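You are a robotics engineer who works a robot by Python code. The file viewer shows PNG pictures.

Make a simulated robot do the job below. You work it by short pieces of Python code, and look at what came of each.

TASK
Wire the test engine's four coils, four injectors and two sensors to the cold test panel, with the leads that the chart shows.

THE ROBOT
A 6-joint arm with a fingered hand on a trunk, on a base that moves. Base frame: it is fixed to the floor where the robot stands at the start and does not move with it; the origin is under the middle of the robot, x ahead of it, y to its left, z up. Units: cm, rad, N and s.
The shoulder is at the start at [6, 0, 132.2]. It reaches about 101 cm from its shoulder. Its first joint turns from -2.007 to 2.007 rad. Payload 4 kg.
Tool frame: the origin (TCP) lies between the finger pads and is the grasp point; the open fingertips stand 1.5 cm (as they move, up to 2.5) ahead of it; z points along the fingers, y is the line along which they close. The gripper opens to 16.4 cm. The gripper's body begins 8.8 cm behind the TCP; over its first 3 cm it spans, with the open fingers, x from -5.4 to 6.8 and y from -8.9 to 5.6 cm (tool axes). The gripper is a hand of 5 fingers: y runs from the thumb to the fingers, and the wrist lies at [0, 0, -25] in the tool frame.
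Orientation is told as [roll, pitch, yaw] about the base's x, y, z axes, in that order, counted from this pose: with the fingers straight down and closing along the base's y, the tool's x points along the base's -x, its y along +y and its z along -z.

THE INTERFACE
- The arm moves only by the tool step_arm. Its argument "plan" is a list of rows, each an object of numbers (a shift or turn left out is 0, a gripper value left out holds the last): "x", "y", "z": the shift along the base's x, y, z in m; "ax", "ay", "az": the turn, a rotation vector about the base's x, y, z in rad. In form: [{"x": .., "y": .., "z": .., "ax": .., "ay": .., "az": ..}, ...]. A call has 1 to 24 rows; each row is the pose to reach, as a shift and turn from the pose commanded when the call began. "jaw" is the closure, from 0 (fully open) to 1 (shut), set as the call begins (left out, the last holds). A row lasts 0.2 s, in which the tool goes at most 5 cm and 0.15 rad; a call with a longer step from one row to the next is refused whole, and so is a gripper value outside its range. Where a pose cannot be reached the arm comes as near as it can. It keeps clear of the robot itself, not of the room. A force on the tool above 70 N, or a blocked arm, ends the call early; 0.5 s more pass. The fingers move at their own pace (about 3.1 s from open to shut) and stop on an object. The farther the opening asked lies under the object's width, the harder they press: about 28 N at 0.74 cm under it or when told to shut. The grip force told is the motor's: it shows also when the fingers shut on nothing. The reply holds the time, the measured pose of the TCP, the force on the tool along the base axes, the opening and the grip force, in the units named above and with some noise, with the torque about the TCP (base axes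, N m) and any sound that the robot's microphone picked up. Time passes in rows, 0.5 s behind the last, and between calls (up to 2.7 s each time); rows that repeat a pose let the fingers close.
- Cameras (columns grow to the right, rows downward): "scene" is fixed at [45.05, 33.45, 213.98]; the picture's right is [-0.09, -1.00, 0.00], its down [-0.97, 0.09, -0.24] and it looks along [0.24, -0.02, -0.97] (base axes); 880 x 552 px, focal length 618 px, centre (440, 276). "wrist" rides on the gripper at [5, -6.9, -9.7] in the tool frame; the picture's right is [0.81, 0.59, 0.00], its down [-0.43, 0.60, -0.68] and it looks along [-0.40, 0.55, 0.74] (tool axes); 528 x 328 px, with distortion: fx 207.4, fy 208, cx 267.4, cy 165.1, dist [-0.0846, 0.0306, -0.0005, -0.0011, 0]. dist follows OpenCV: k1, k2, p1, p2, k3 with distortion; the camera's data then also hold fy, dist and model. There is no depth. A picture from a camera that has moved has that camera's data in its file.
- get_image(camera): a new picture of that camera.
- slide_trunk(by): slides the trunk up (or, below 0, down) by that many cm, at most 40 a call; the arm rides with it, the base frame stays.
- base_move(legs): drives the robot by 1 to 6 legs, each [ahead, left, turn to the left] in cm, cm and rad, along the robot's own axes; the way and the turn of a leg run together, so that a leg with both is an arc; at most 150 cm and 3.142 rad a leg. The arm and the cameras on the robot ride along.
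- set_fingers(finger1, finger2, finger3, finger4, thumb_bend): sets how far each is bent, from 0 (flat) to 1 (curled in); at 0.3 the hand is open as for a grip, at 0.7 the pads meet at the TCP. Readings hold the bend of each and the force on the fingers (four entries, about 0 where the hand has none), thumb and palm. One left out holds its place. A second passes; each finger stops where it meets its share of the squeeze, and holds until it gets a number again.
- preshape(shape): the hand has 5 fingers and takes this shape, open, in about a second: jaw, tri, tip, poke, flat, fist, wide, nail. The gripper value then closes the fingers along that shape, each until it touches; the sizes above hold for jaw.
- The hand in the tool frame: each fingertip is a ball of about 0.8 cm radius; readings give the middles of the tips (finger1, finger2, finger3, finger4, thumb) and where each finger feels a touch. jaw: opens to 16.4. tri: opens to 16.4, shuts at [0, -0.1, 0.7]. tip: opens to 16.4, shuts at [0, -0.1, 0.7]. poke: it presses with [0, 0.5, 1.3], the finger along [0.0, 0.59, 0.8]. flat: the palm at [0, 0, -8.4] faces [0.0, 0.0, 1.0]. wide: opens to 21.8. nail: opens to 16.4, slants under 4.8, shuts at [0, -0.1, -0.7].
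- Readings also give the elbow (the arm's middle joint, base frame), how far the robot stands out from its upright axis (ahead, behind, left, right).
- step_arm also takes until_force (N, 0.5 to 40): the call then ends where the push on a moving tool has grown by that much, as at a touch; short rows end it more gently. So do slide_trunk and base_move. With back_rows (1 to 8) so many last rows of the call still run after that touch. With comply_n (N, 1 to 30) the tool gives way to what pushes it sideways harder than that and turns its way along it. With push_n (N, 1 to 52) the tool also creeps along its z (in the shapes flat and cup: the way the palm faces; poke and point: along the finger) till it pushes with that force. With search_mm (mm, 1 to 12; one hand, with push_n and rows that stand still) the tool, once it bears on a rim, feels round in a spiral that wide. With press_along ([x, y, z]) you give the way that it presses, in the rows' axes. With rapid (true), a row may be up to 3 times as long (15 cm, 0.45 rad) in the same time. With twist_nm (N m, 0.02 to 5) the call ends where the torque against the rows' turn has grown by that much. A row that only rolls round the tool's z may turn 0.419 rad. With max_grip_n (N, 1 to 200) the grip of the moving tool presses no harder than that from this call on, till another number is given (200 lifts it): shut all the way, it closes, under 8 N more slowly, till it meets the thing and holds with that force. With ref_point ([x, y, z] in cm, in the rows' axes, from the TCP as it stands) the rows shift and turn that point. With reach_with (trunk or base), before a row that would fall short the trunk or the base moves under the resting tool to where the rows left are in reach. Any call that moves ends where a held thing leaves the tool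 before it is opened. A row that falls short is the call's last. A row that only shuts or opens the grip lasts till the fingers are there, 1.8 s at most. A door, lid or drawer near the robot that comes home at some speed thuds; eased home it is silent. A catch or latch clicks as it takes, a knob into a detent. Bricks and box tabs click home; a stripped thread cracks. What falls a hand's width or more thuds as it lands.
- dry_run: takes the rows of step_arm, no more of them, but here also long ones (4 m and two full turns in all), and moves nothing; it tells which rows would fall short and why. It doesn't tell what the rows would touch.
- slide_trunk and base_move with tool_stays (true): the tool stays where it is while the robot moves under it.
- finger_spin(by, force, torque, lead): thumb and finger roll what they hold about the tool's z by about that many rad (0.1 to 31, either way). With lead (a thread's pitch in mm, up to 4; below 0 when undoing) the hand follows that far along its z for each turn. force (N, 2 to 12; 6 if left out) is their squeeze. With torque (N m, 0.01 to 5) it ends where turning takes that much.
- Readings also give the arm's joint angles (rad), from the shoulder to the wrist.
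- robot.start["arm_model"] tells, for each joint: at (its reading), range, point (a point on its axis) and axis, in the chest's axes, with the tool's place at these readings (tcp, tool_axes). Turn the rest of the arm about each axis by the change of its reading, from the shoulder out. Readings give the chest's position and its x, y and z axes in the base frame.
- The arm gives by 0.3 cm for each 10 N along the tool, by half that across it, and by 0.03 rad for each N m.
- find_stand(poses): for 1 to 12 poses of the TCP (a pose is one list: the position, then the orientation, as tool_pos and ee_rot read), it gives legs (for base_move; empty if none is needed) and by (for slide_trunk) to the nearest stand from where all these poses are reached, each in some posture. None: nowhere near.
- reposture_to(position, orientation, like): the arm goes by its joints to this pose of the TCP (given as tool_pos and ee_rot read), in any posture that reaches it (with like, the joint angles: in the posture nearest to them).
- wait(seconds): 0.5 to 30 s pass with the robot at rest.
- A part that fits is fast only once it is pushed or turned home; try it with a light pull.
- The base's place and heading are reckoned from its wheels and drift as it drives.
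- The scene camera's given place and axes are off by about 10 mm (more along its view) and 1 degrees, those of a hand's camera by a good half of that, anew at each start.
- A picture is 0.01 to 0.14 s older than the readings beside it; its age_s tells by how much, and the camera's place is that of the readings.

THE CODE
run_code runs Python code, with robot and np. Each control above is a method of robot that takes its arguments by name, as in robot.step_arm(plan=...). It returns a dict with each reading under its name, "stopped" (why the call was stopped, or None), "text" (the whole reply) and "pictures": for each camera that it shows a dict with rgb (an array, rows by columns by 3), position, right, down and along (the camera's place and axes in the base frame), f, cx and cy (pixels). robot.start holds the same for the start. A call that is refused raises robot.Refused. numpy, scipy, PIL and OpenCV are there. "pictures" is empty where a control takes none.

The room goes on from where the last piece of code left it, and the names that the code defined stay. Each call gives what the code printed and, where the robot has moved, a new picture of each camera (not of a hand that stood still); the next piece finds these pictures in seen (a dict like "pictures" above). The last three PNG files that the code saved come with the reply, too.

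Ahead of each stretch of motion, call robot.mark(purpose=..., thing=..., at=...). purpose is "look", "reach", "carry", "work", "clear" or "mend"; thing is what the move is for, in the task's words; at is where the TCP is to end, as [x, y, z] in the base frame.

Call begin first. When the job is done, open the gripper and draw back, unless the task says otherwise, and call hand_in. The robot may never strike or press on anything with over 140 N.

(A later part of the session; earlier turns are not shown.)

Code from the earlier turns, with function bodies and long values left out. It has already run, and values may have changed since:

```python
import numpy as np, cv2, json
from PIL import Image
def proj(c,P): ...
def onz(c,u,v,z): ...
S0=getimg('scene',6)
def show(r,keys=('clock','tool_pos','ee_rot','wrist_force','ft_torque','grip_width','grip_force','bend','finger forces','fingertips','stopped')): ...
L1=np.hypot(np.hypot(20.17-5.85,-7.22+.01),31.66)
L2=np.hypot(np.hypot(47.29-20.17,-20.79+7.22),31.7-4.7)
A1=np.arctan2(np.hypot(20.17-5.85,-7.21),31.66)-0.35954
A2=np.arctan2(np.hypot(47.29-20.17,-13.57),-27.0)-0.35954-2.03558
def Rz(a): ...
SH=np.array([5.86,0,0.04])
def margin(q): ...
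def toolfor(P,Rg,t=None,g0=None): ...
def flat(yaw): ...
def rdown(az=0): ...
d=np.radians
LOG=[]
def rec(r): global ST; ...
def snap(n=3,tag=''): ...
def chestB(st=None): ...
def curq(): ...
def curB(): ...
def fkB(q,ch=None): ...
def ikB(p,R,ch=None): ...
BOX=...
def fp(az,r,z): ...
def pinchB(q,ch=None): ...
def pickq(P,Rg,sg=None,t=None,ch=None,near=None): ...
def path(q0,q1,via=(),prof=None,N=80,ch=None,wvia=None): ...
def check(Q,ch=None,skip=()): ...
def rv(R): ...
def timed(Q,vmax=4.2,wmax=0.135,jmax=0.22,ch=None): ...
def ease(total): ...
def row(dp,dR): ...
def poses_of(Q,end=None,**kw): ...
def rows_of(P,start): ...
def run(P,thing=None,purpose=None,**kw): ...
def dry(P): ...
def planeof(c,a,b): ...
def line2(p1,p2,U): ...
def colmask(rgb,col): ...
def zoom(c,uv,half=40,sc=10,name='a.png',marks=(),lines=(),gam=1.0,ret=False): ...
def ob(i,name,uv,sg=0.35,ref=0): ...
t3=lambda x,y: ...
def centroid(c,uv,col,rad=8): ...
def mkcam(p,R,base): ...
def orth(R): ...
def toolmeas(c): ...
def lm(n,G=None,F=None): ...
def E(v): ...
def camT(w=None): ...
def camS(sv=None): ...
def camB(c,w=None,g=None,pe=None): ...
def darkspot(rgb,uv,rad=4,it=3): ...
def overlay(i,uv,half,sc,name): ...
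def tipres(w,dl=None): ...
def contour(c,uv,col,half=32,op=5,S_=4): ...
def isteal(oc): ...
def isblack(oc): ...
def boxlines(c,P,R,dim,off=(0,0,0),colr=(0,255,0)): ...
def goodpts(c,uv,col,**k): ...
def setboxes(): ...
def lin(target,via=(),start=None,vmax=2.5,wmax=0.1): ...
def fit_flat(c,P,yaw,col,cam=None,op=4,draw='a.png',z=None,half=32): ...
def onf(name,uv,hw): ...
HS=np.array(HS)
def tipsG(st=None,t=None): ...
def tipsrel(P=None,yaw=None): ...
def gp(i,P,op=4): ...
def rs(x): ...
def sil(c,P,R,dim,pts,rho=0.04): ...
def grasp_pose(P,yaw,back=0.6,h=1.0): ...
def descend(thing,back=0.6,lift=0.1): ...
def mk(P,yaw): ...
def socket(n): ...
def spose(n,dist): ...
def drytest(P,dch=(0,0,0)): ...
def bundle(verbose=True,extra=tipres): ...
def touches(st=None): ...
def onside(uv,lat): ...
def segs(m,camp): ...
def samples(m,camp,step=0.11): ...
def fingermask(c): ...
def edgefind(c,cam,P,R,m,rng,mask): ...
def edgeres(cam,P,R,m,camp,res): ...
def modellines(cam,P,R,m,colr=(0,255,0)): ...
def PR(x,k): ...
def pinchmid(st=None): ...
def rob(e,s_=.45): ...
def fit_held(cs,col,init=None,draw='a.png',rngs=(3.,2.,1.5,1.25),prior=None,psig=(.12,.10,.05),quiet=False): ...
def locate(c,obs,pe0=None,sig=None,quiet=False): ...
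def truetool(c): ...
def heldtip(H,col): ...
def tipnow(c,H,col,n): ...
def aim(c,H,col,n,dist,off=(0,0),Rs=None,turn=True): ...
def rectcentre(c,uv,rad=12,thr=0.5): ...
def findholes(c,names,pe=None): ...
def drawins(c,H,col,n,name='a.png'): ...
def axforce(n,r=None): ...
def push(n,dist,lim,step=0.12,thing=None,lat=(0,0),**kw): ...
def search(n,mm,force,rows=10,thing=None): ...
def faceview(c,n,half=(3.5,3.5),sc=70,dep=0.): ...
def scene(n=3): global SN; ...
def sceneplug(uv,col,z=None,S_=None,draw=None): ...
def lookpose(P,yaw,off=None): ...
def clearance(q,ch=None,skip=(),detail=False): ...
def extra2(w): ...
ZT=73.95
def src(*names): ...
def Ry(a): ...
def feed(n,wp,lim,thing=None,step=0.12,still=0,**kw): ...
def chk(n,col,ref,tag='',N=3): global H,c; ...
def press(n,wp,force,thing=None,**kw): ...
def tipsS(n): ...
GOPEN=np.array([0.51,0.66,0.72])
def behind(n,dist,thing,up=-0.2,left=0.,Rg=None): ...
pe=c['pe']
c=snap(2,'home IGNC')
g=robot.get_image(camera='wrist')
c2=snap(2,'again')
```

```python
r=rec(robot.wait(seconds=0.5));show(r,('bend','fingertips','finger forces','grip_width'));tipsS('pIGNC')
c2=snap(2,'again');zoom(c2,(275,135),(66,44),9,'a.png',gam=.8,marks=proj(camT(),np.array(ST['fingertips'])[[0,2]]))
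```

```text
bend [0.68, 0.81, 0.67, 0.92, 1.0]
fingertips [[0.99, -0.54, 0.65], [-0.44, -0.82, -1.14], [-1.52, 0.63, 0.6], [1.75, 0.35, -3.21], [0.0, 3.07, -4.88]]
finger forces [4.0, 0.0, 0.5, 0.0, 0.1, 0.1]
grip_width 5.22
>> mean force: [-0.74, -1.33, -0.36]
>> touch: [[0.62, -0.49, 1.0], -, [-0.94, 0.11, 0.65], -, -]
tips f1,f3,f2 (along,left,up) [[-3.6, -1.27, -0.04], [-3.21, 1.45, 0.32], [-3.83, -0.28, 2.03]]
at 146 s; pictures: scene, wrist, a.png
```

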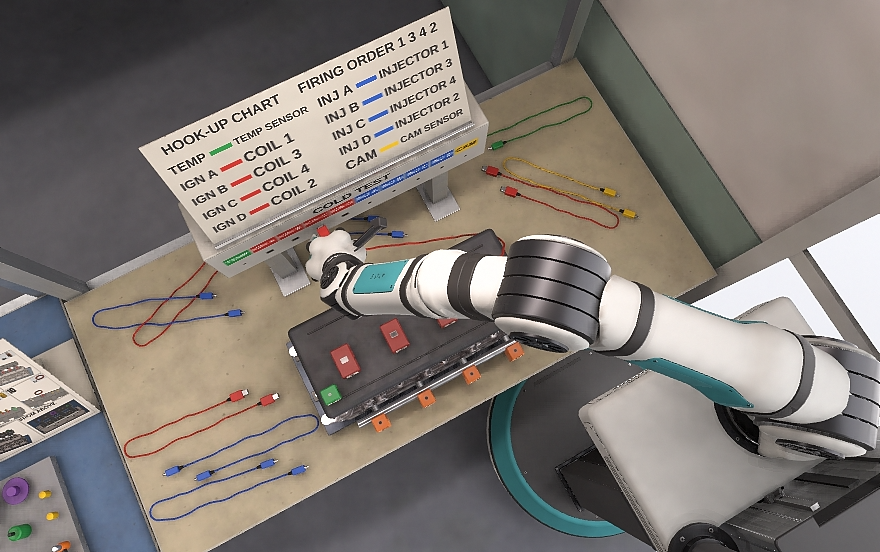

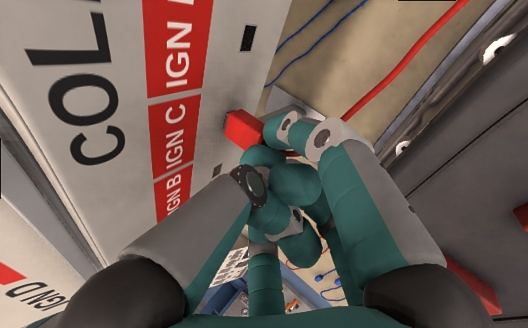

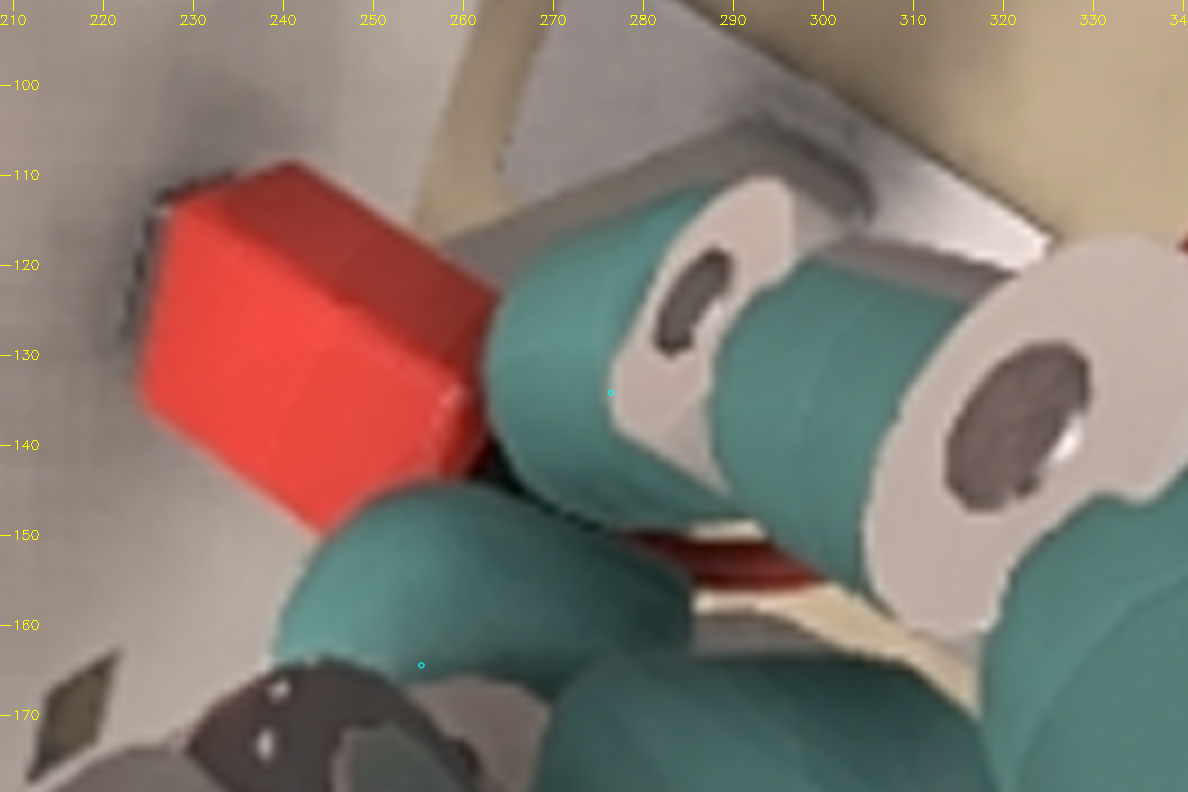

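```python
robot.mark(purpose="mend",thing="rear of the red plug in IGN C",at=[float(v) for v in ST['tool_pos']])
r=rec(robot.set_fingers(finger1=0.66,finger3=0.66));show(r,('bend','finger forces'));tipsS('pIGNC')
c2=snap(2,'again');zoom(c2,(275,135),(66,44),9,'a.png',gam=.8,marks=proj(camT(),np.array(ST['fingertips'])[[0,2]]))
```

```text
bend [0.66, 0.82, 0.66, 0.92, 1.0]
finger forces [0.0, 0.0, 0.0, 0.1, 0.0, 0.0]
>> mean force: [-0.35, -0.87, -0.32]
tips f1,f3,f2 (along,left,up) [[-4.0, -1.71, -0.08], [-3.91, 1.4, 0.01], [-3.86, -0.27, 2.23]]
at 147 s; pictures: scene, wrist, a.png
```

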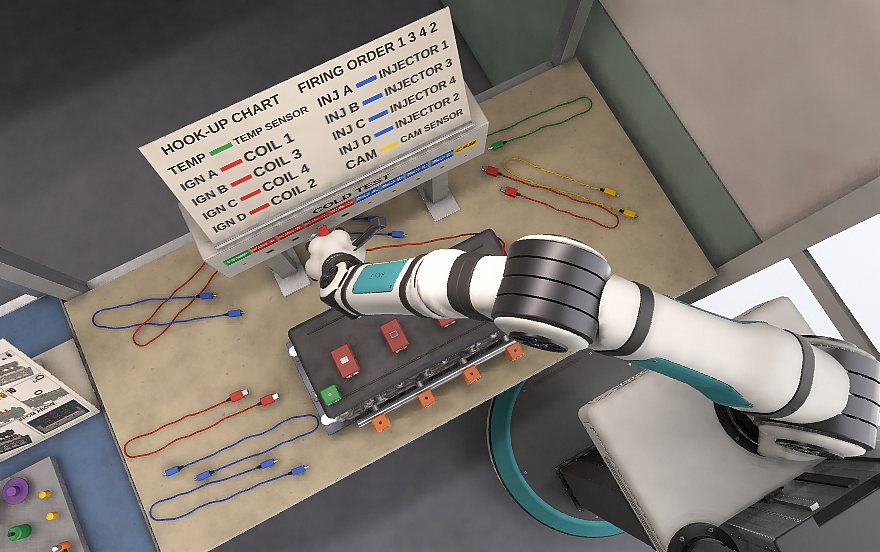

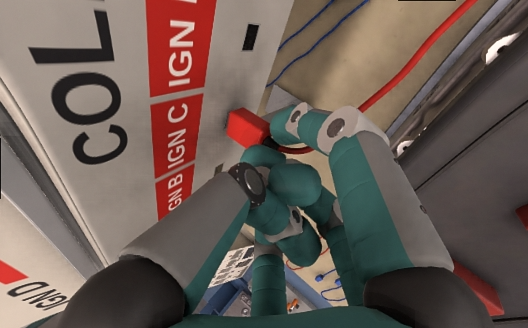

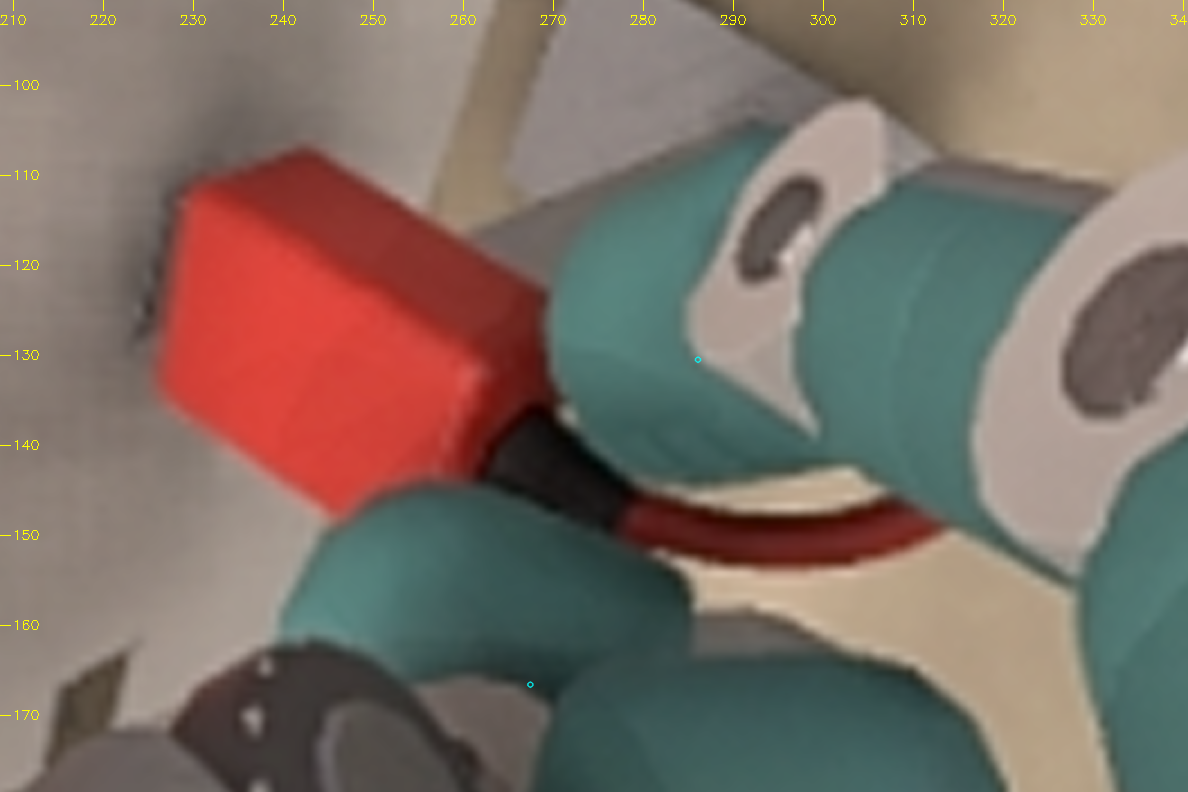

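```python
r=rec(robot.set_fingers(finger1=0.682,finger3=0.682));show(r,('finger forces',));tipsS('pIGNC')
feed('pIGNC',[(0.2,0.08,-0.05),(1.2,0.08,-0.05)],16,"red lead's plug home in IGN C",step=.14);tipsS('pIGNC')
pe=c['pe'];c=snap(2,'home IGNC');c['pe']=pe;zoom(c,(262,130),(66,44),9,'a.png',gam=.8)
```

```text
finger forces [1.3, 0.1, 0.1, 0.1, 0.1, 0.0]
>> mean force: [-0.25, -1.18, -0.32]
>> touch: [[0.56, -0.14, 0.75], -, -, -, -]
tips f1,f3,f2 (along,left,up) [[-3.8, -1.29, 0.04], [-3.78, 0.93, -0.08], [-3.83, -0.26, 2.32]]
moved [ 0.55  0.04 -0.09] force [-12.4  -3.5   2.1] fingers 16.5 2.3 []
tips f1,f3,f2 (along,left,up) [[-3.51, -1.2, -0.37], [-3.0, 1.4, -0.08], [-3.26, -0.22, 2.06]]
at 151 s; pictures: scene, wrist, a.png
```

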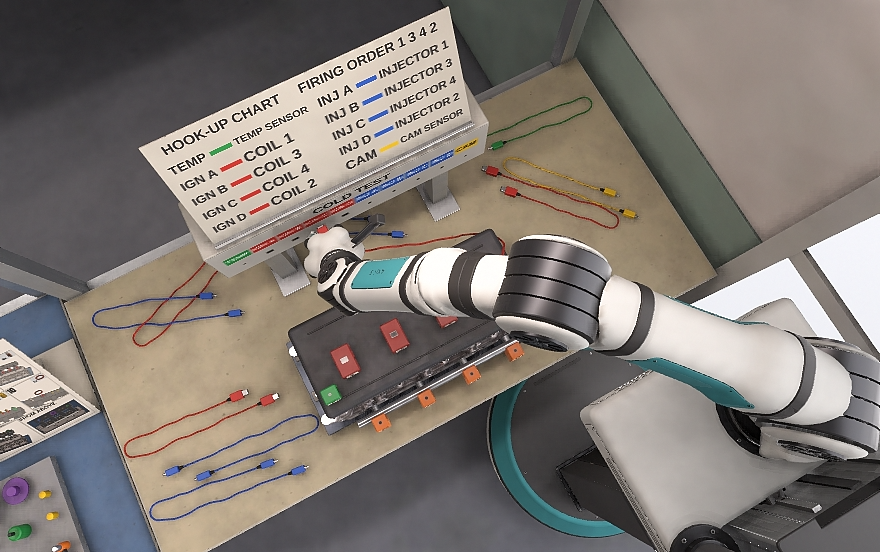

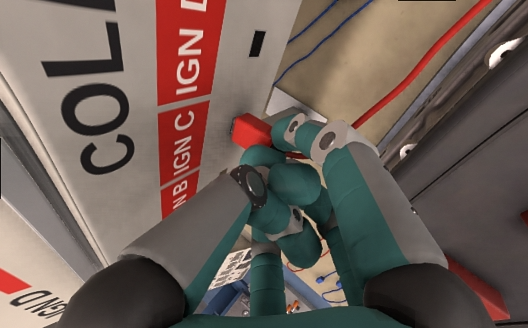

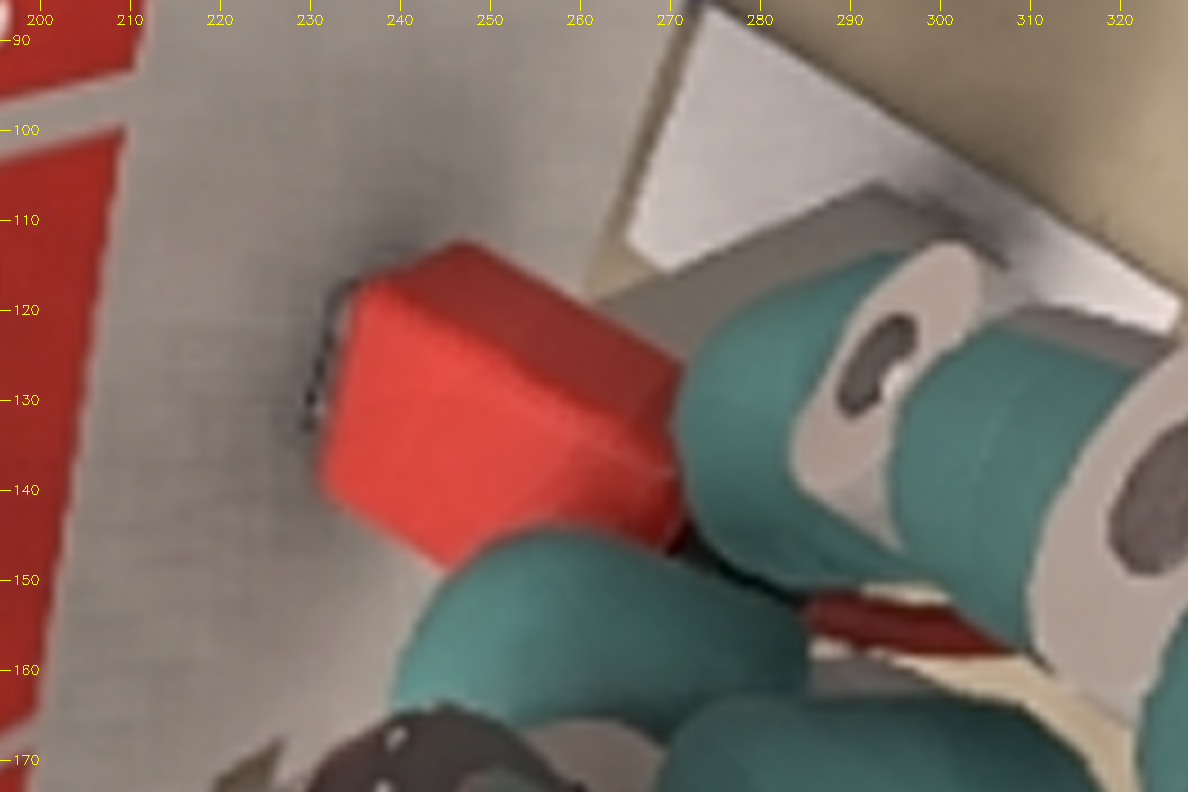

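```python
feed('pIGNC',[(0.1,-0.05,0.2),(0.3,-0.1,0.4)],10,"red lead's plug home in IGN C",step=.1,still=2);tipsS('pIGNC')
pe=c['pe'];c=snap(2,'home IGNC');c['pe']=pe;zoom(c,(262,130),(66,44),9,'a.png',gam=.8)
```

```text
moved [0.11 0.04 0.06] force [-7.4 -0.8 -0.1] fingers 9.6 1.9 ['heard: snap', 'stopped in row 6: the held thing left the tool; the commanded pose is now the measured one']
tips f1,f3,f2 (along,left,up) [[-3.34, -1.37, -0.07], [-3.16, 1.28, -0.07], [-3.24, -0.17, 2.29]]
at 152 s; pictures: scene, wrist, a.png
```

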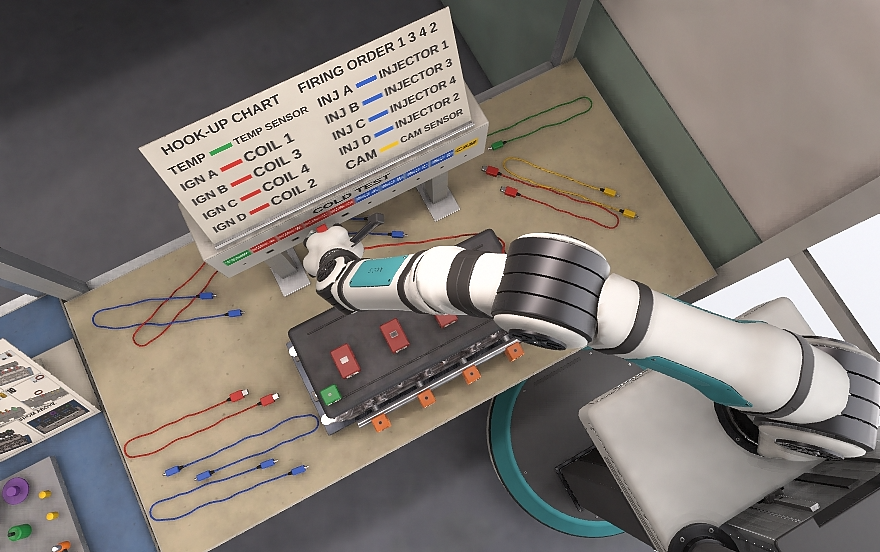

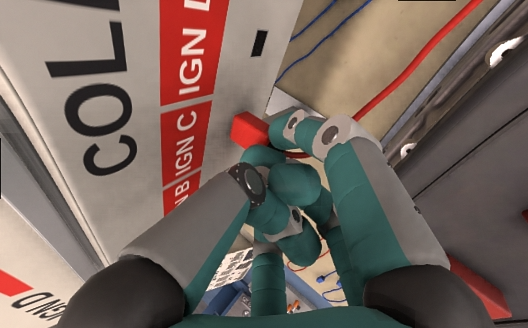

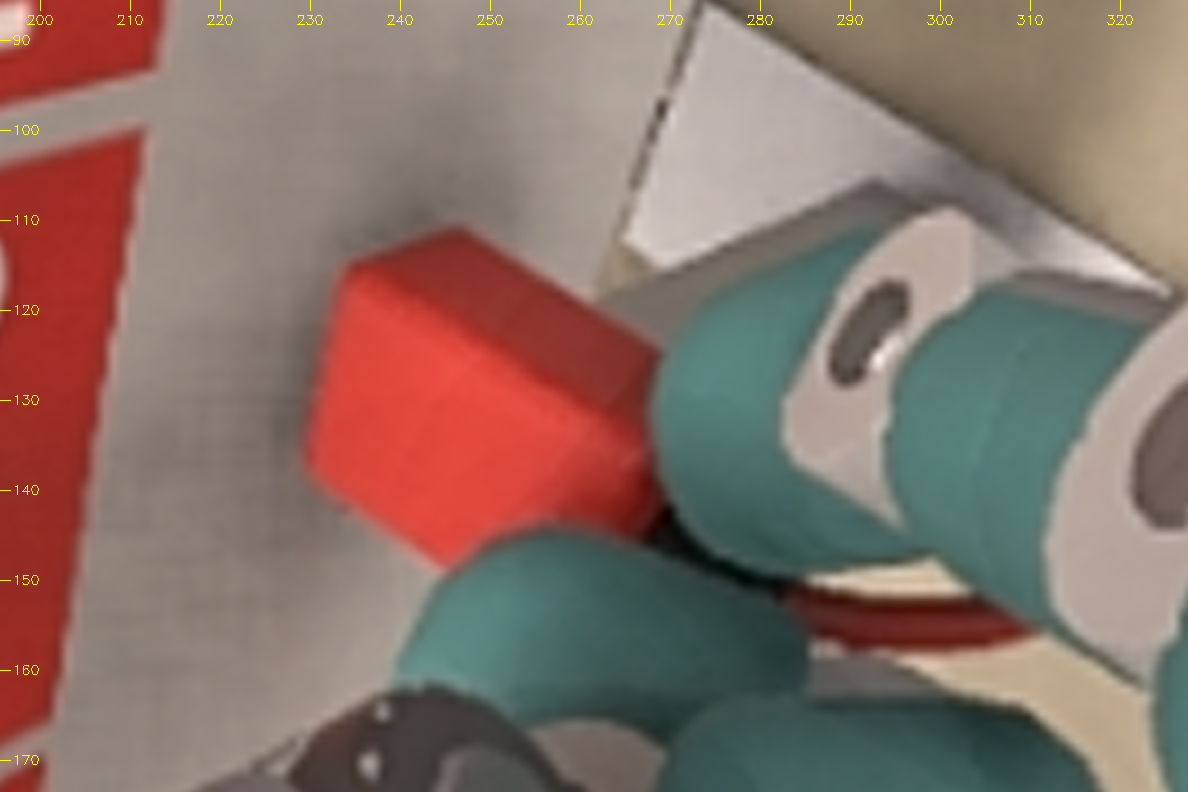

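```python
def topview(c,U=(85,122),V=(-20,50),sc=20,z=None,gam=.75,name=None,cam=None):
    z=ZT+.2 if z is None else z
    cam=(camB(c,pe=c.get('pe')) if 'st' in c else c) if cam is None else cam
    a=np.arange(V[1],V[0],-1/sc);b=np.arange(U[1],U[0],-1/sc);A,B=np.meshgrid(a,b);X=np.stack([B,A,0*A+z],-1)
    dd=X-cam['position'];dep=dd@cam['along'];bad=(dep<0.45*np.linalg.norm(dd,axis=-1))
    uv=proj(cam,X).astype(np.float32);uv[bad]=-10
    im=cv2.remap((255*(c['rgb']/255.)**gam).astype(np.uint8),uv[...,0],uv[...,1],cv2.INTER_CUBIC)
    for u in range(int(np.ceil(U[0]/5)*5),int(U[1])+1,5):
        y=int((U[1]-u)*sc);cv2.putText(im,str(u),(2,y+4),0,.45,(255,255,0),1)
        for v in range(int(np.ceil(V[0]/5)*5),int(V[1])+1,5): cv2.circle(im,(int((V[1]-v)*sc),y),1,(0,255,255),-1)
    for v in range(int(np.ceil(V[0]/5)*5),int(V[1])+1,5): cv2.putText(im,str(v),(int((V[1]-v)*sc)-10,12),0,.45,(255,255,0),1)
    if name: Image.fromarray(im).save(name)
    return im
idx={l['tag']:i for i,l in enumerate(LOG)};print(idx)
topview(LOG[idx['pre IGNC']],V=(-10,60),name='a.png')
topview(LOG[idx['lifted']],V=(-25,60),sc=16,name='b.png')
scene();topview(SN,U=(52,124),V=(-62,80),sc=11,name='s.png');
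```

```text
{'start': 0, 'above R1': 1, 'way': 2, 'look R1a': 3, 'first': 4, 'tuck': 6, 'at R1a': 7, 'closed R1a': 8, 'reopen R1a': 9, 'bad2': 10, 'free': 11, 'turned': 12, 'thumb in': 13, 'look R1a 2': 14, 'at R1a 2': 15, 'closed 2': 16, 'lifted': 17, 'over c4': 18, 'firm': 19, 'hover c4': 20, 'touch c4': 21, 'push c4': 22, 'search c4': 23, 'push2 c4': 24, 'behind c4': 25, 'relief c4': 26, 'press c4': 27, 'pull c4': 28, 'open c4': 29, 'pulled c4': 30, 'repressed c4': 31, 'look R1b': 33, 'down R1b': 34, 'held R1b': 35, 'pre IGNC': 36, 'hover IGNC': 37, 'mouth IGNC': 41, 'feed IGNC': 40, 'feed pIGNC': 42, 'press pIGNC': 44, 'behind IGNC': 45, 'relief IGNC': 46, 'home IGNC': 52, 'again': 50}
at 152 s; pictures: a.png, b.png, s.png
```

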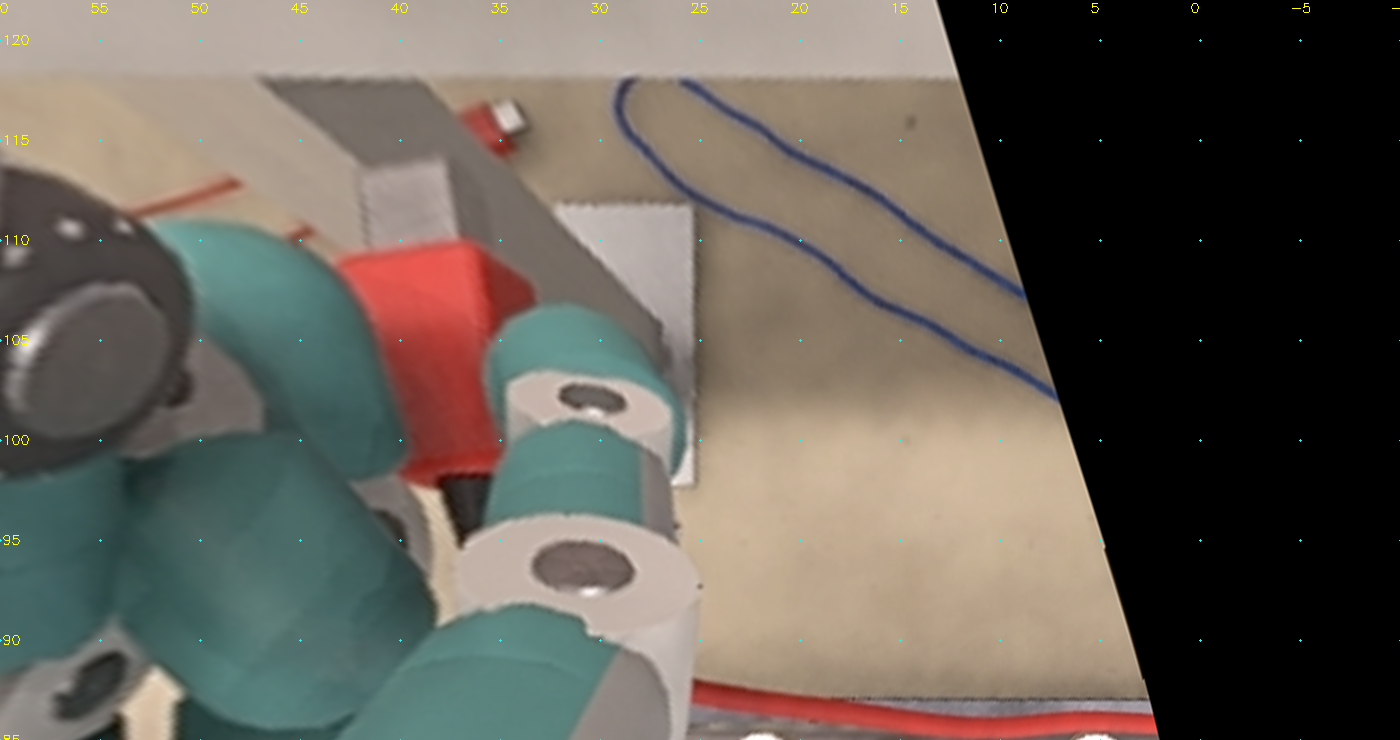

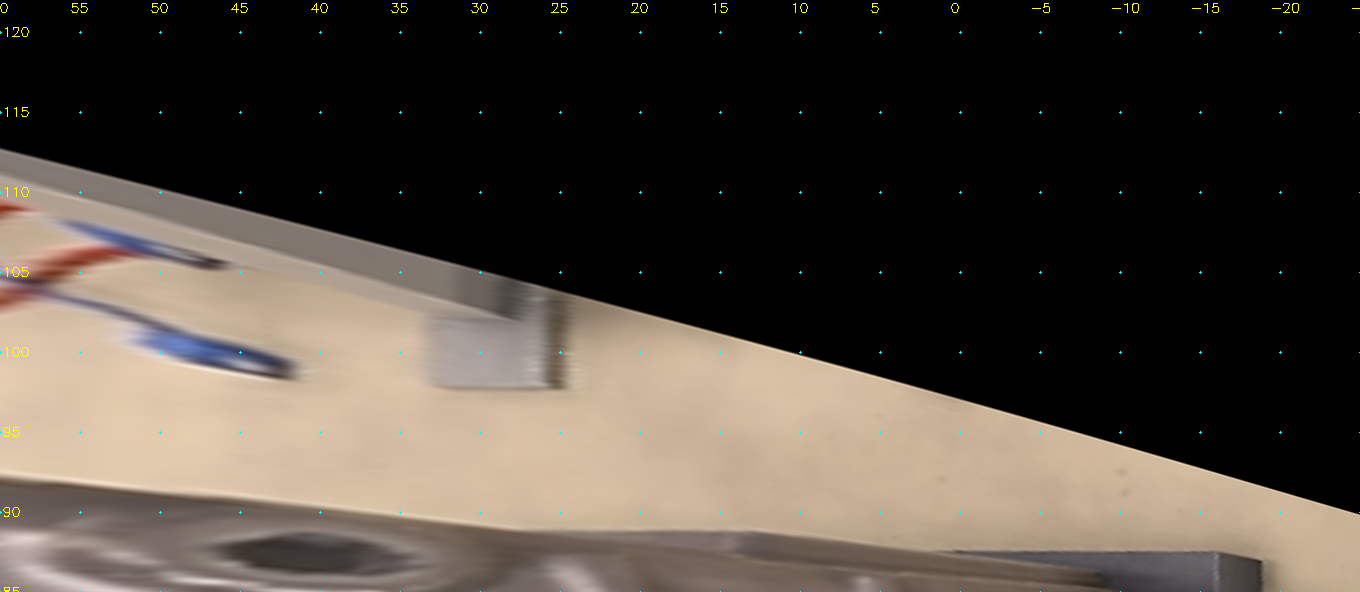

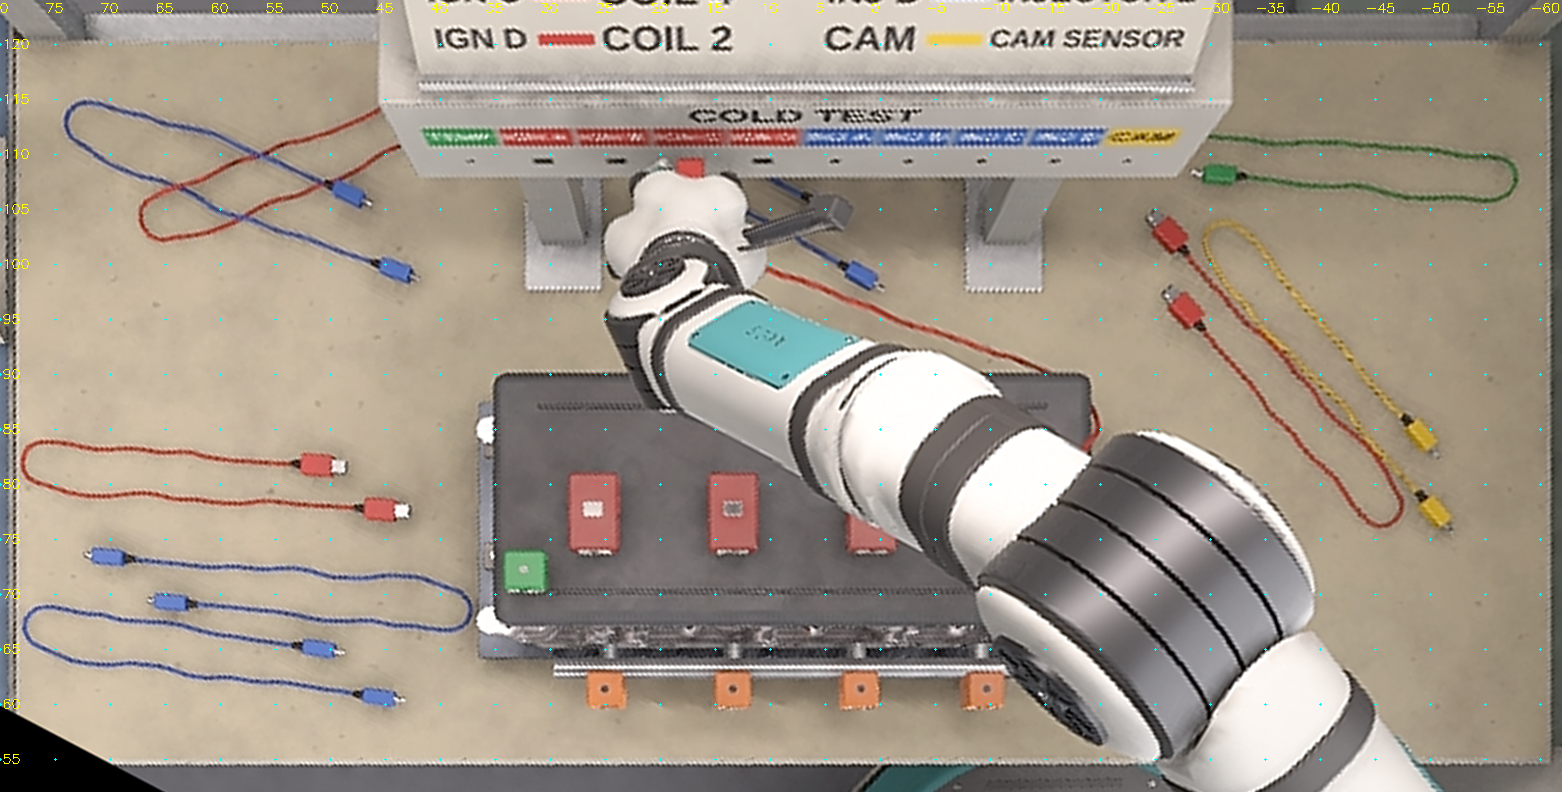

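```python
S0c=camS();S0c['rgb']=S0['rgb']
topview(S0c,U=(84,112),V=(-22,14),sc=36,name='a.png',z=ZT+.6)
print(onz(S0c,397.5,234,ZT+.75),onz(S0c,373.5,219,ZT+.75))
sceneplug((397,234),'b',S_=S0c);sceneplug((373,219),'b',S_=S0c)
topview(LOG[2],U=(84,115),V=(-22,14),sc=30,name='b.png',z=ZT+.6);
topview(LOG[idx['look R1b']],U=(84,120),V=(-45,0),sc=26,name='c.png',z=ZT+.6);
```

```text
[98.77  1.71 74.7 ] [104.85   5.13  74.7 ]
scene plug [98.82  1.85 74.75] yaw -118
scene plug [104.99   5.16  74.75] yaw -120
at 152 s; pictures: a.png, b.png, c.png
```

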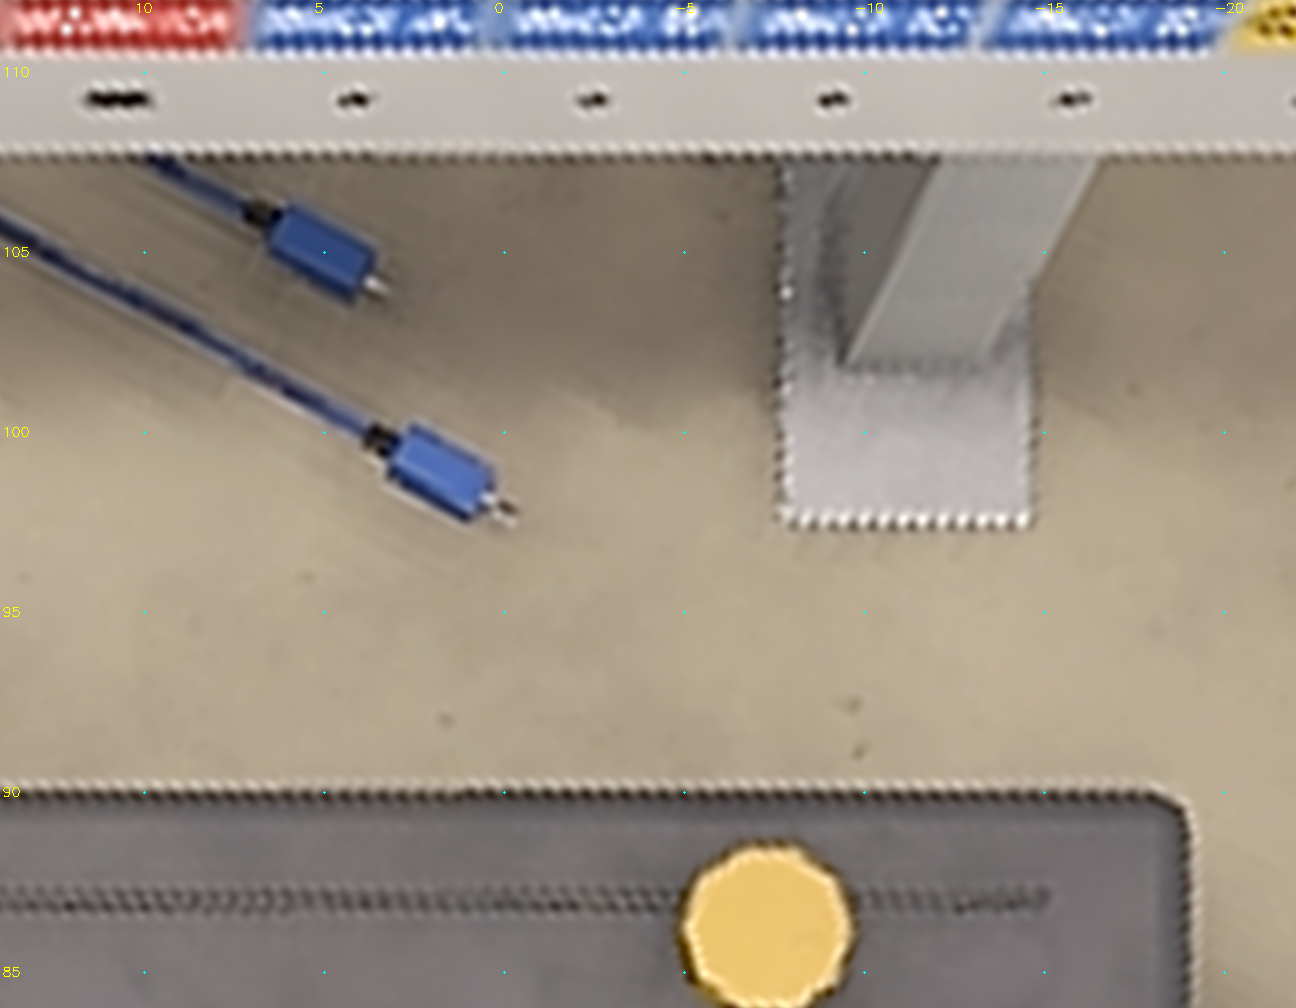

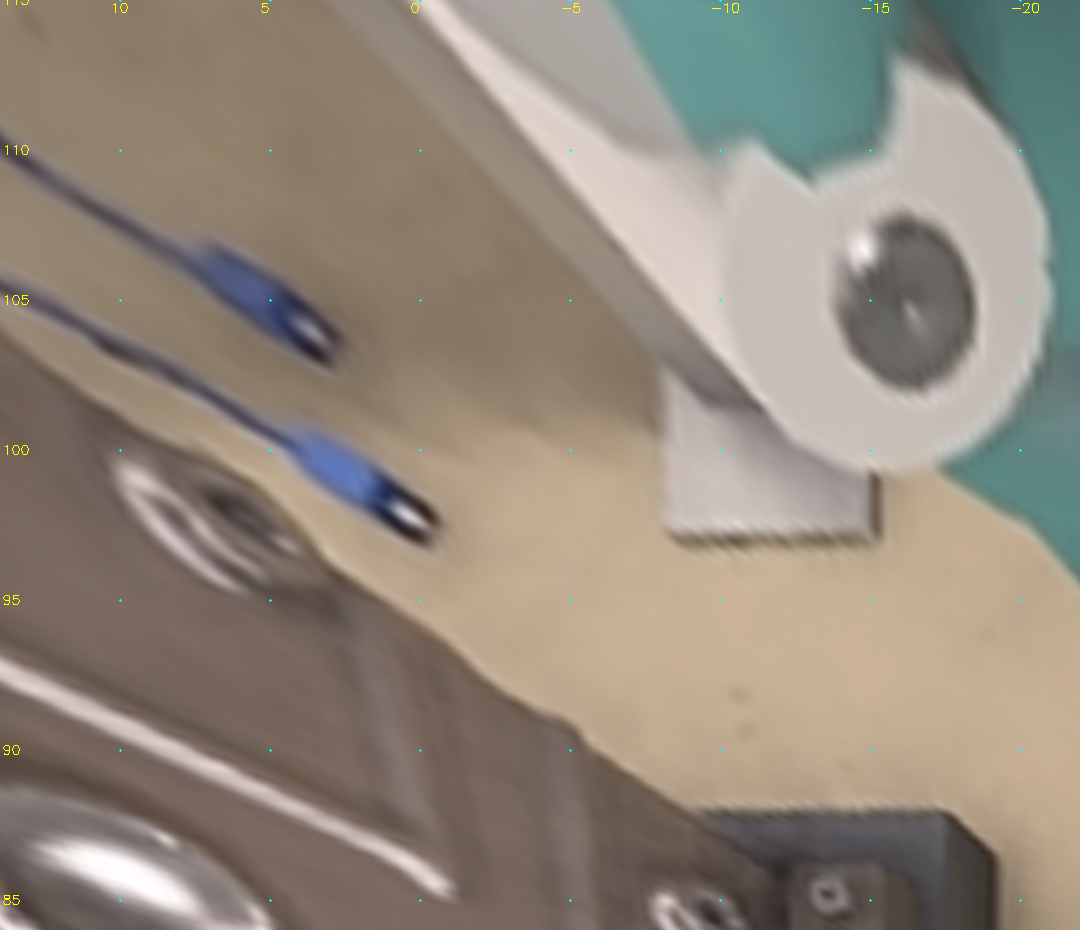

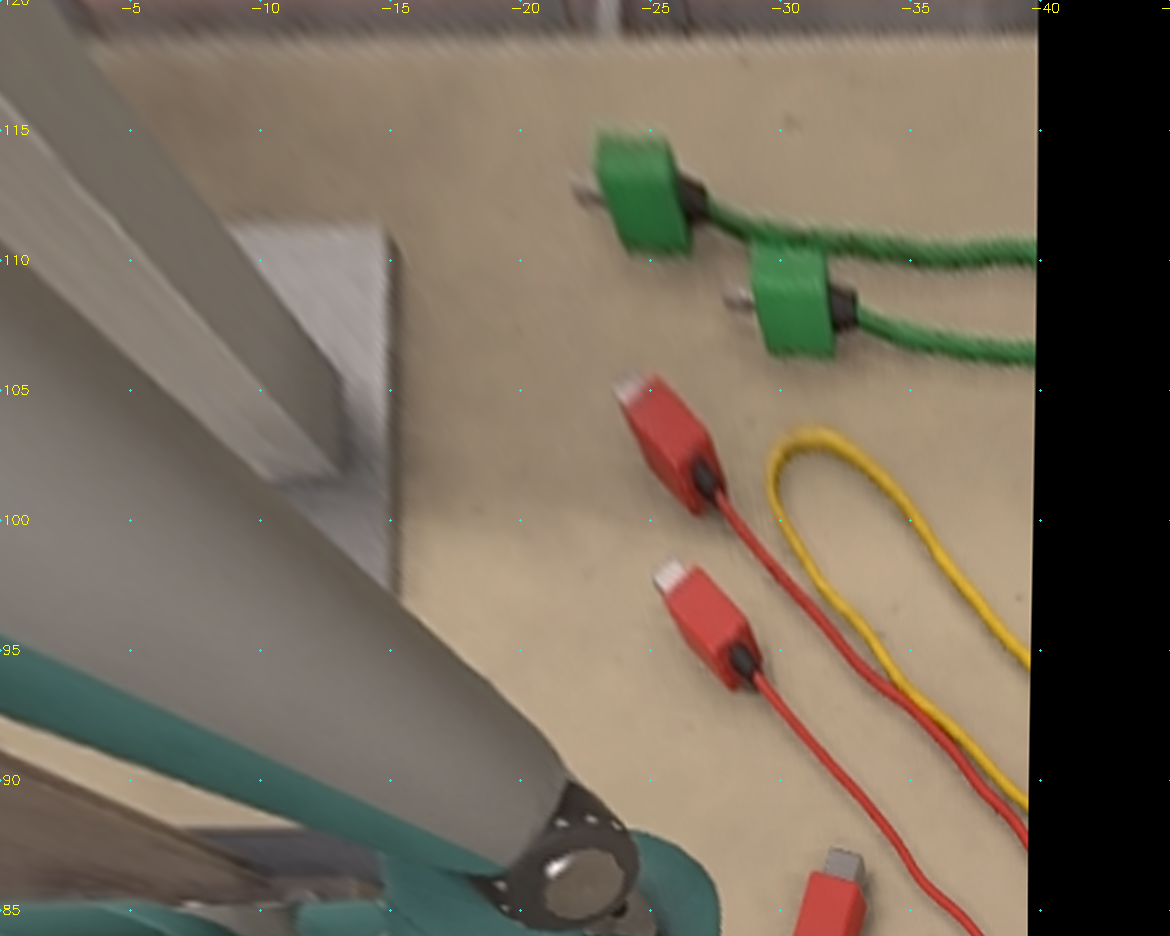

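```python
BOX['legR']=([101.5,-13.6,70],[107,-9.4,101]);BOX['legL']=([101.5,26.7,70],[107,30.9,101]);BOX['footR']=([97.5,-15,70],[111.8,-7.7,ZT+.7]);BOX['footL']=([97.5,25.2,70],[111.8,32.4,ZT+.7]);BOX['plate']=([64,-19.5,70],[87.6,37,76.3])
CORDS={'R1':np.array([[76,-16,93.],[84,-16.2,88],[85.8,-15.5,87],[88,-2,93],[90.5,11,101],[91.5,15.5,104.3],[93.5,16.5,105]])}
def spheres(q,ch=None):
    p,R,e,w=fkB(q,ch);return np.vstack([p+HS[:,:3]@R.T]+[w+(e-w)*a for a in(.15,.3,.5)]),np.r_[HS[:,3],5.5,5.5,6]
def cordclear(q,ch=None):
    C,rad=spheres(q,ch);b=(99,'',0)
    for k,L in CORDS.items():
        X=np.vstack([np.linspace(a,b_,12) for a,b_ in zip(L,L[1:])]);ds=np.linalg.norm(C[:,None]-X,axis=2).min(1)-rad-.2;i=int(np.argmin(ds));b=min(b,(round(float(ds[i]),2),k,i))
    return b
G0=GOPEN.copy();PB=np.array([98.9,1.7,ZT+1.0]);res=[]
for yw in range(20,101,8):
    for t in list(range(29,80,8))+list(range(100,135,8)):
        Rg=Rz(d(yw)) if t<90 else Rz(d(yw+180))
        for q in ikB(*toolfor(PB,Rg,d(t))):
            if margin(q)>0: res.append((min(clearance(q,skip=('table',))[0],cordclear(q)[0]),yw,t,clearance(q,skip=('table',)),cordclear(q),round(margin(q),2),q.round(2).tolist()))
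res.sort(reverse=True)
for x in res[:14]: print(x)
```

```text
(1.17, 52, 29, (1.17, 'legR', 24), (1.46, 'R1', 25), 0.6, [-0.31, 1.92, 0.64, 1.08, 0.31, 2.19])
(1.17, 52, 29, (1.17, 'legR', 24), (1.46, 'R1', 25), 0.6, [-0.31, 1.92, 0.64, -2.07, -0.31, -0.95])
(0.5, 44, 29, (1.06, 'legR', 23), (0.5, 'R1', 25), 0.67, [-0.33, 1.89, 0.7, 1.21, 0.21, 2.2])
(0.5, 44, 29, (1.06, 'legR', 23), (0.5, 'R1', 25), 0.67, [-0.33, 1.89, 0.7, -1.93, -0.21, -0.94])
(0.16, 68, 37, (0.16, 'legR', 24), (3.11, 'R1', 25), 0.34, [-0.23, 2.08, 0.37, 1.12, 0.57, 1.89])
(0.16, 68, 37, (0.16, 'legR', 24), (3.11, 'R1', 25), 0.34, [-0.23, 2.08, 0.37, -2.02, -0.57, -1.26])
(0.12, 60, 29, (0.12, 'panel', 26), (2.49, 'R1', 25), 0.49, [-0.29, 1.97, 0.52, 0.94, 0.42, 2.19])
(0.12, 60, 29, (0.12, 'panel', 26), (2.49, 'R1', 25), 0.49, [-0.29, 1.97, 0.52, -2.2, -0.42, -0.95])
(-0.18, 60, 37, (-0.18, 'legR', 24), (1.72, 'R1', 25), 0.56, [-0.25, 1.97, 0.6, 1.4, 0.45, 1.72])
(-0.18, 60, 37, (-0.18, 'legR', 24), (1.72, 'R1', 25), 0.56, [-0.25, 1.97, 0.6, -1.74, -0.45, -1.42])
(-0.2, 52, 37, (-0.2, 'engine', 26), (0.44, 'R1', 25), 0.68, [-0.28, 1.92, 0.72, 1.7, 0.36, 1.55])
(-0.2, 52, 37, (-0.2, 'engine', 26), (0.44, 'R1', 25), 0.68, [-0.28, 1.92, 0.72, -1.44, -0.36, -1.59])
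(-0.31, 36, 29, (0.6, 'oil', 26), (-0.31, 'R1', 25), 0.71, [-0.36, 1.87, 0.75, 1.34, 0.13, 2.21])
(-0.31, 36, 29, (0.6, 'oil', 26), (-0.31, 'R1', 25), 0.71, [-0.36, 1.87, 0.75, -1.8, -0.13, -0.93])
at 152 s; pictures: none, as the robot has not moved
```

```python
res=[]
for yw in range(28,101,6):
    for t in list(range(13,70,6))+list(range(-50,-10,6)):
        Rg=Rz(d(yw)) if t>0 else Rz(d(yw+180))
        for q in ikB(*toolfor(PB,Rg,d(t)))[:1]:
            if margin(q)>0: res.append((min(clearance(q,skip=('table',))[0],cordclear(q)[0]),yw,t,clearance(q,skip=('table',)),cordclear(q),round(margin(q),2),q.round(2).tolist()))
res.sort(reverse=True)
for x in res[:10]: print(x)
print()
for x in [x for x in res if x[2]>0][:6]: print(x)
```

```text
(0.97, 58, 31, (0.97, 'legR', 24), (2.01, 'R1', 25), 0.55, [-0.28, 1.95, 0.59, 1.12, 0.39, 2.05])
(0.84, 52, 31, (0.84, 'legR', 24), (1.17, 'R1', 25), 0.63, [-0.3, 1.91, 0.66, 1.26, 0.31, 2.01])
(0.82, 40, 25, (1.36, 'legR', 23), (0.82, 'R1', 25), 0.19, [-0.36, 1.9, 0.65, 0.68, 0.22, 2.81])
(0.73, 46, 25, (0.73, 'panel', 26), (1.42, 'R1', 25), 0.35, [-0.34, 1.92, 0.61, 0.73, 0.28, 2.65])
(0.54, 40, -20, (0.54, 'engine', 23), (0.84, 'R1', 25), 0.58, [-0.36, 1.91, 0.62, 0.38, 0.3, -0.04])
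(0.41, 46, 31, (0.89, 'legR', 23), (0.41, 'R1', 25), 0.68, [-0.32, 1.89, 0.72, 1.42, 0.24, 1.95])
(0.32, 34, -20, (0.75, 'engine', 23), (0.32, 'R1', 25), 0.61, [-0.38, 1.9, 0.64, 0.27, 0.26, 0.17])
(0.27, 46, -20, (0.27, 'panel', 26), (1.43, 'R1', 25), 0.54, [-0.34, 1.93, 0.58, 0.45, 0.35, -0.22])
(0.1, 64, 31, (0.1, 'panel', 26), (2.89, 'R1', 25), 0.43, [-0.27, 2.0, 0.47, 0.98, 0.48, 2.09])
(0.09, 28, 19, (0.09, 'panel', 26), (0.84, 'R1', 26), 0.35, [-0.4, 1.96, 0.49, 0.08, 0.36, -2.66])

(0.97, 58, 31, (0.97, 'legR', 24), (2.01, 'R1', 25), 0.55, [-0.28, 1.95, 0.59, 1.12, 0.39, 2.05])
(0.84, 52, 31, (0.84, 'legR', 24), (1.17, 'R1', 25), 0.63, [-0.3, 1.91, 0.66, 1.26, 0.31, 2.01])
(0.82, 40, 25, (1.36, 'legR', 23), (0.82, 'R1', 25), 0.19, [-0.36, 1.9, 0.65, 0.68, 0.22, 2.81])
(0.73, 46, 25, (0.73, 'panel', 26), (1.42, 'R1', 25), 0.35, [-0.34, 1.92, 0.61, 0.73, 0.28, 2.65])
(0.41, 46, 31, (0.89, 'legR', 23), (0.41, 'R1', 25), 0.68, [-0.32, 1.89, 0.72, 1.42, 0.24, 1.95])
(0.1, 64, 31, (0.1, 'panel', 26), (2.89, 'R1', 25), 0.43, [-0.27, 2.0, 0.47, 0.98, 0.48, 2.09])
at 152 s; pictures: none, as the robot has not moved
```

```python
GSHUT=np.array([0.42,0.33,1.12]);G0=GSHUT.copy()
print(SH,L1,L2,A1,A2)
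def chat(U,V,z,th=0.): return np.array([U,V,z]),Rz(th)
def scan_down(n,ch=None,azs=range(-180,180,20)):
    out=[]
    for az in azs:
        for q in ikB(*toolfor(lm(n)+[0,0,2.7],rdown(d(az)),g0=GSHUT),ch):
            if margin(q)>.1:
                cl=clearance(q,ch,skip=(n,'inj'+n[1:],'coil'+n[1:]))
                if cl[0]>1: out.append((az,round(margin(q),2),round(q[4],2),cl[0],cl[1]))
    return out
def scan_pose(P,Rg,ch=None,skip=('table',)):
    return [(round(margin(q),2),q.round(2).tolist(),clearance(q,ch,skip)[:2]) for q in ikB(*toolfor(P,Rg,g0=GSHUT),ch) if margin(q)>0]
for n in('i4','cam'): print(n,[x for x in scan_down(n) if x[2]>0])
print('c3',scan_down('c3',azs=[0,180]))
for n in('pINJC','pIGNB','pCAM'): print(n,scan_pose(*spose(n,2.7)))
for nm,P_,y in[('R2a',(95.5,-27.6),47),('R2b',(102.4,-26.2),46),('Ya',(84,-48.7),-137),('Yb',(77.3,-49.8),-137),('Ga',(108,-30.5),90),('Gb',(112,-24.7),82)]:
    for z in(145,135,125): print(nm,z,scan_pose([*P_,ZT+1],Rz(d(y)),chat(31.5,-26,z))[:1])
```

```text
[5.86 0.   0.04] 35.48805573710682 40.60343950947998 0.10921564151774477 -0.09687230448849204
i4 [(-40, 0.56, np.float64(0.86), 2.69, 'engine')]
cam [(-120, 0.15, np.float64(1.27), 1.9, 'coil4'), (-100, 0.26, np.float64(1.15), 2.08, 'coil4'), (-80, 0.35, np.float64(1.03), 2.35, 'coil4'), (-60, 0.49, np.float64(0.93), 2.17, 'coil4'), (-40, 0.45, np.float64(0.91), 1.96, 'coil4'), (80, 0.23, np.float64(0.93), 3.38, 'coil4'), (100, 0.45, np.float64(0.92), 2.76, 'coil4'), (120, 0.41, np.float64(1.0), 2.27, 'coil4'), (140, 0.29, np.float64(1.13), 1.96, 'coil4'), (160, 0.17, np.float64(1.25), 1.86, 'coil4')]
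c3 [(0, 0.42, np.float64(1.0), 5.27, 'engine'), (0, 0.42, np.float64(-1.0), 5.27, 'engine')]
pINJC [(0.56, [-0.46, 0.93, 1.88, -2.3, 0.38, 0.22], (2.13, 'panel')), (0.08, [-0.46, 0.93, 1.88, 0.84, -0.38, -2.93], (2.13, 'panel'))]
pIGNB [(0.89, [-0.83, 1.2, 1.23, -1.12, 0.52, -0.72], (2.13, 'panel')), (0.58, [-0.83, 1.2, 1.23, 2.03, -0.52, 2.42], (2.13, 'panel'))]
pCAM [(0.12, [-0.24, 0.89, 2.0, -2.74, 0.41, 0.47], (2.13, 'panel')), (0.33, [-0.24, 0.89, 2.0, 0.4, -0.41, -2.67], (2.13, 'panel'))]
R2a 145 [(0.85, [0.26, 1.79, 1.05, 1.64, 0.56, 1.14], (6.64, 'plate'))]
R2a 135 [(0.85, [0.26, 1.48, 1.41, 1.72, 0.57, 1.05], (6.64, 'plate'))]
R2a 125 [(0.85, [0.26, 1.21, 1.65, 1.67, 0.56, 1.1], (6.64, 'plate'))]
R2b 145 [(0.65, [0.2, 1.93, 0.69, 1.33, 0.55, 1.58], (8.84, 'footR'))]
R2b 135 [(0.88, [0.2, 1.56, 1.16, 1.51, 0.53, 1.37], (8.84, 'footR'))]
R2b 125 [(0.88, [0.2, 1.29, 1.42, 1.49, 0.53, 1.39], (8.84, 'footR'))]
Ya 145 []
Ya 135 [(0.37, [0.21, 1.64, 0.95, -0.61, 1.04, 0.11], (13.82, 'wall'))]
Ya 125 [(0.38, [0.21, 1.35, 1.25, -0.61, 1.03, 0.12], (13.82, 'wall'))]
Yb 145 [(0.48, [0.26, 1.86, 0.86, -0.69, 0.93, 0.18], (12.72, 'wall'))]
Yb 135 [(0.54, [0.26, 1.53, 1.26, -0.72, 0.88, 0.24], (12.72, 'wall'))]
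Yb 125 [(0.52, [0.26, 1.25, 1.52, -0.71, 0.89, 0.22], (12.72, 'wall'))]
Ga 145 []
Ga 135 []
Ga 125 []
Gb 145 []
Gb 135 []
Gb 125 []
at 152 s; pictures: none, as the robot has not moved
```

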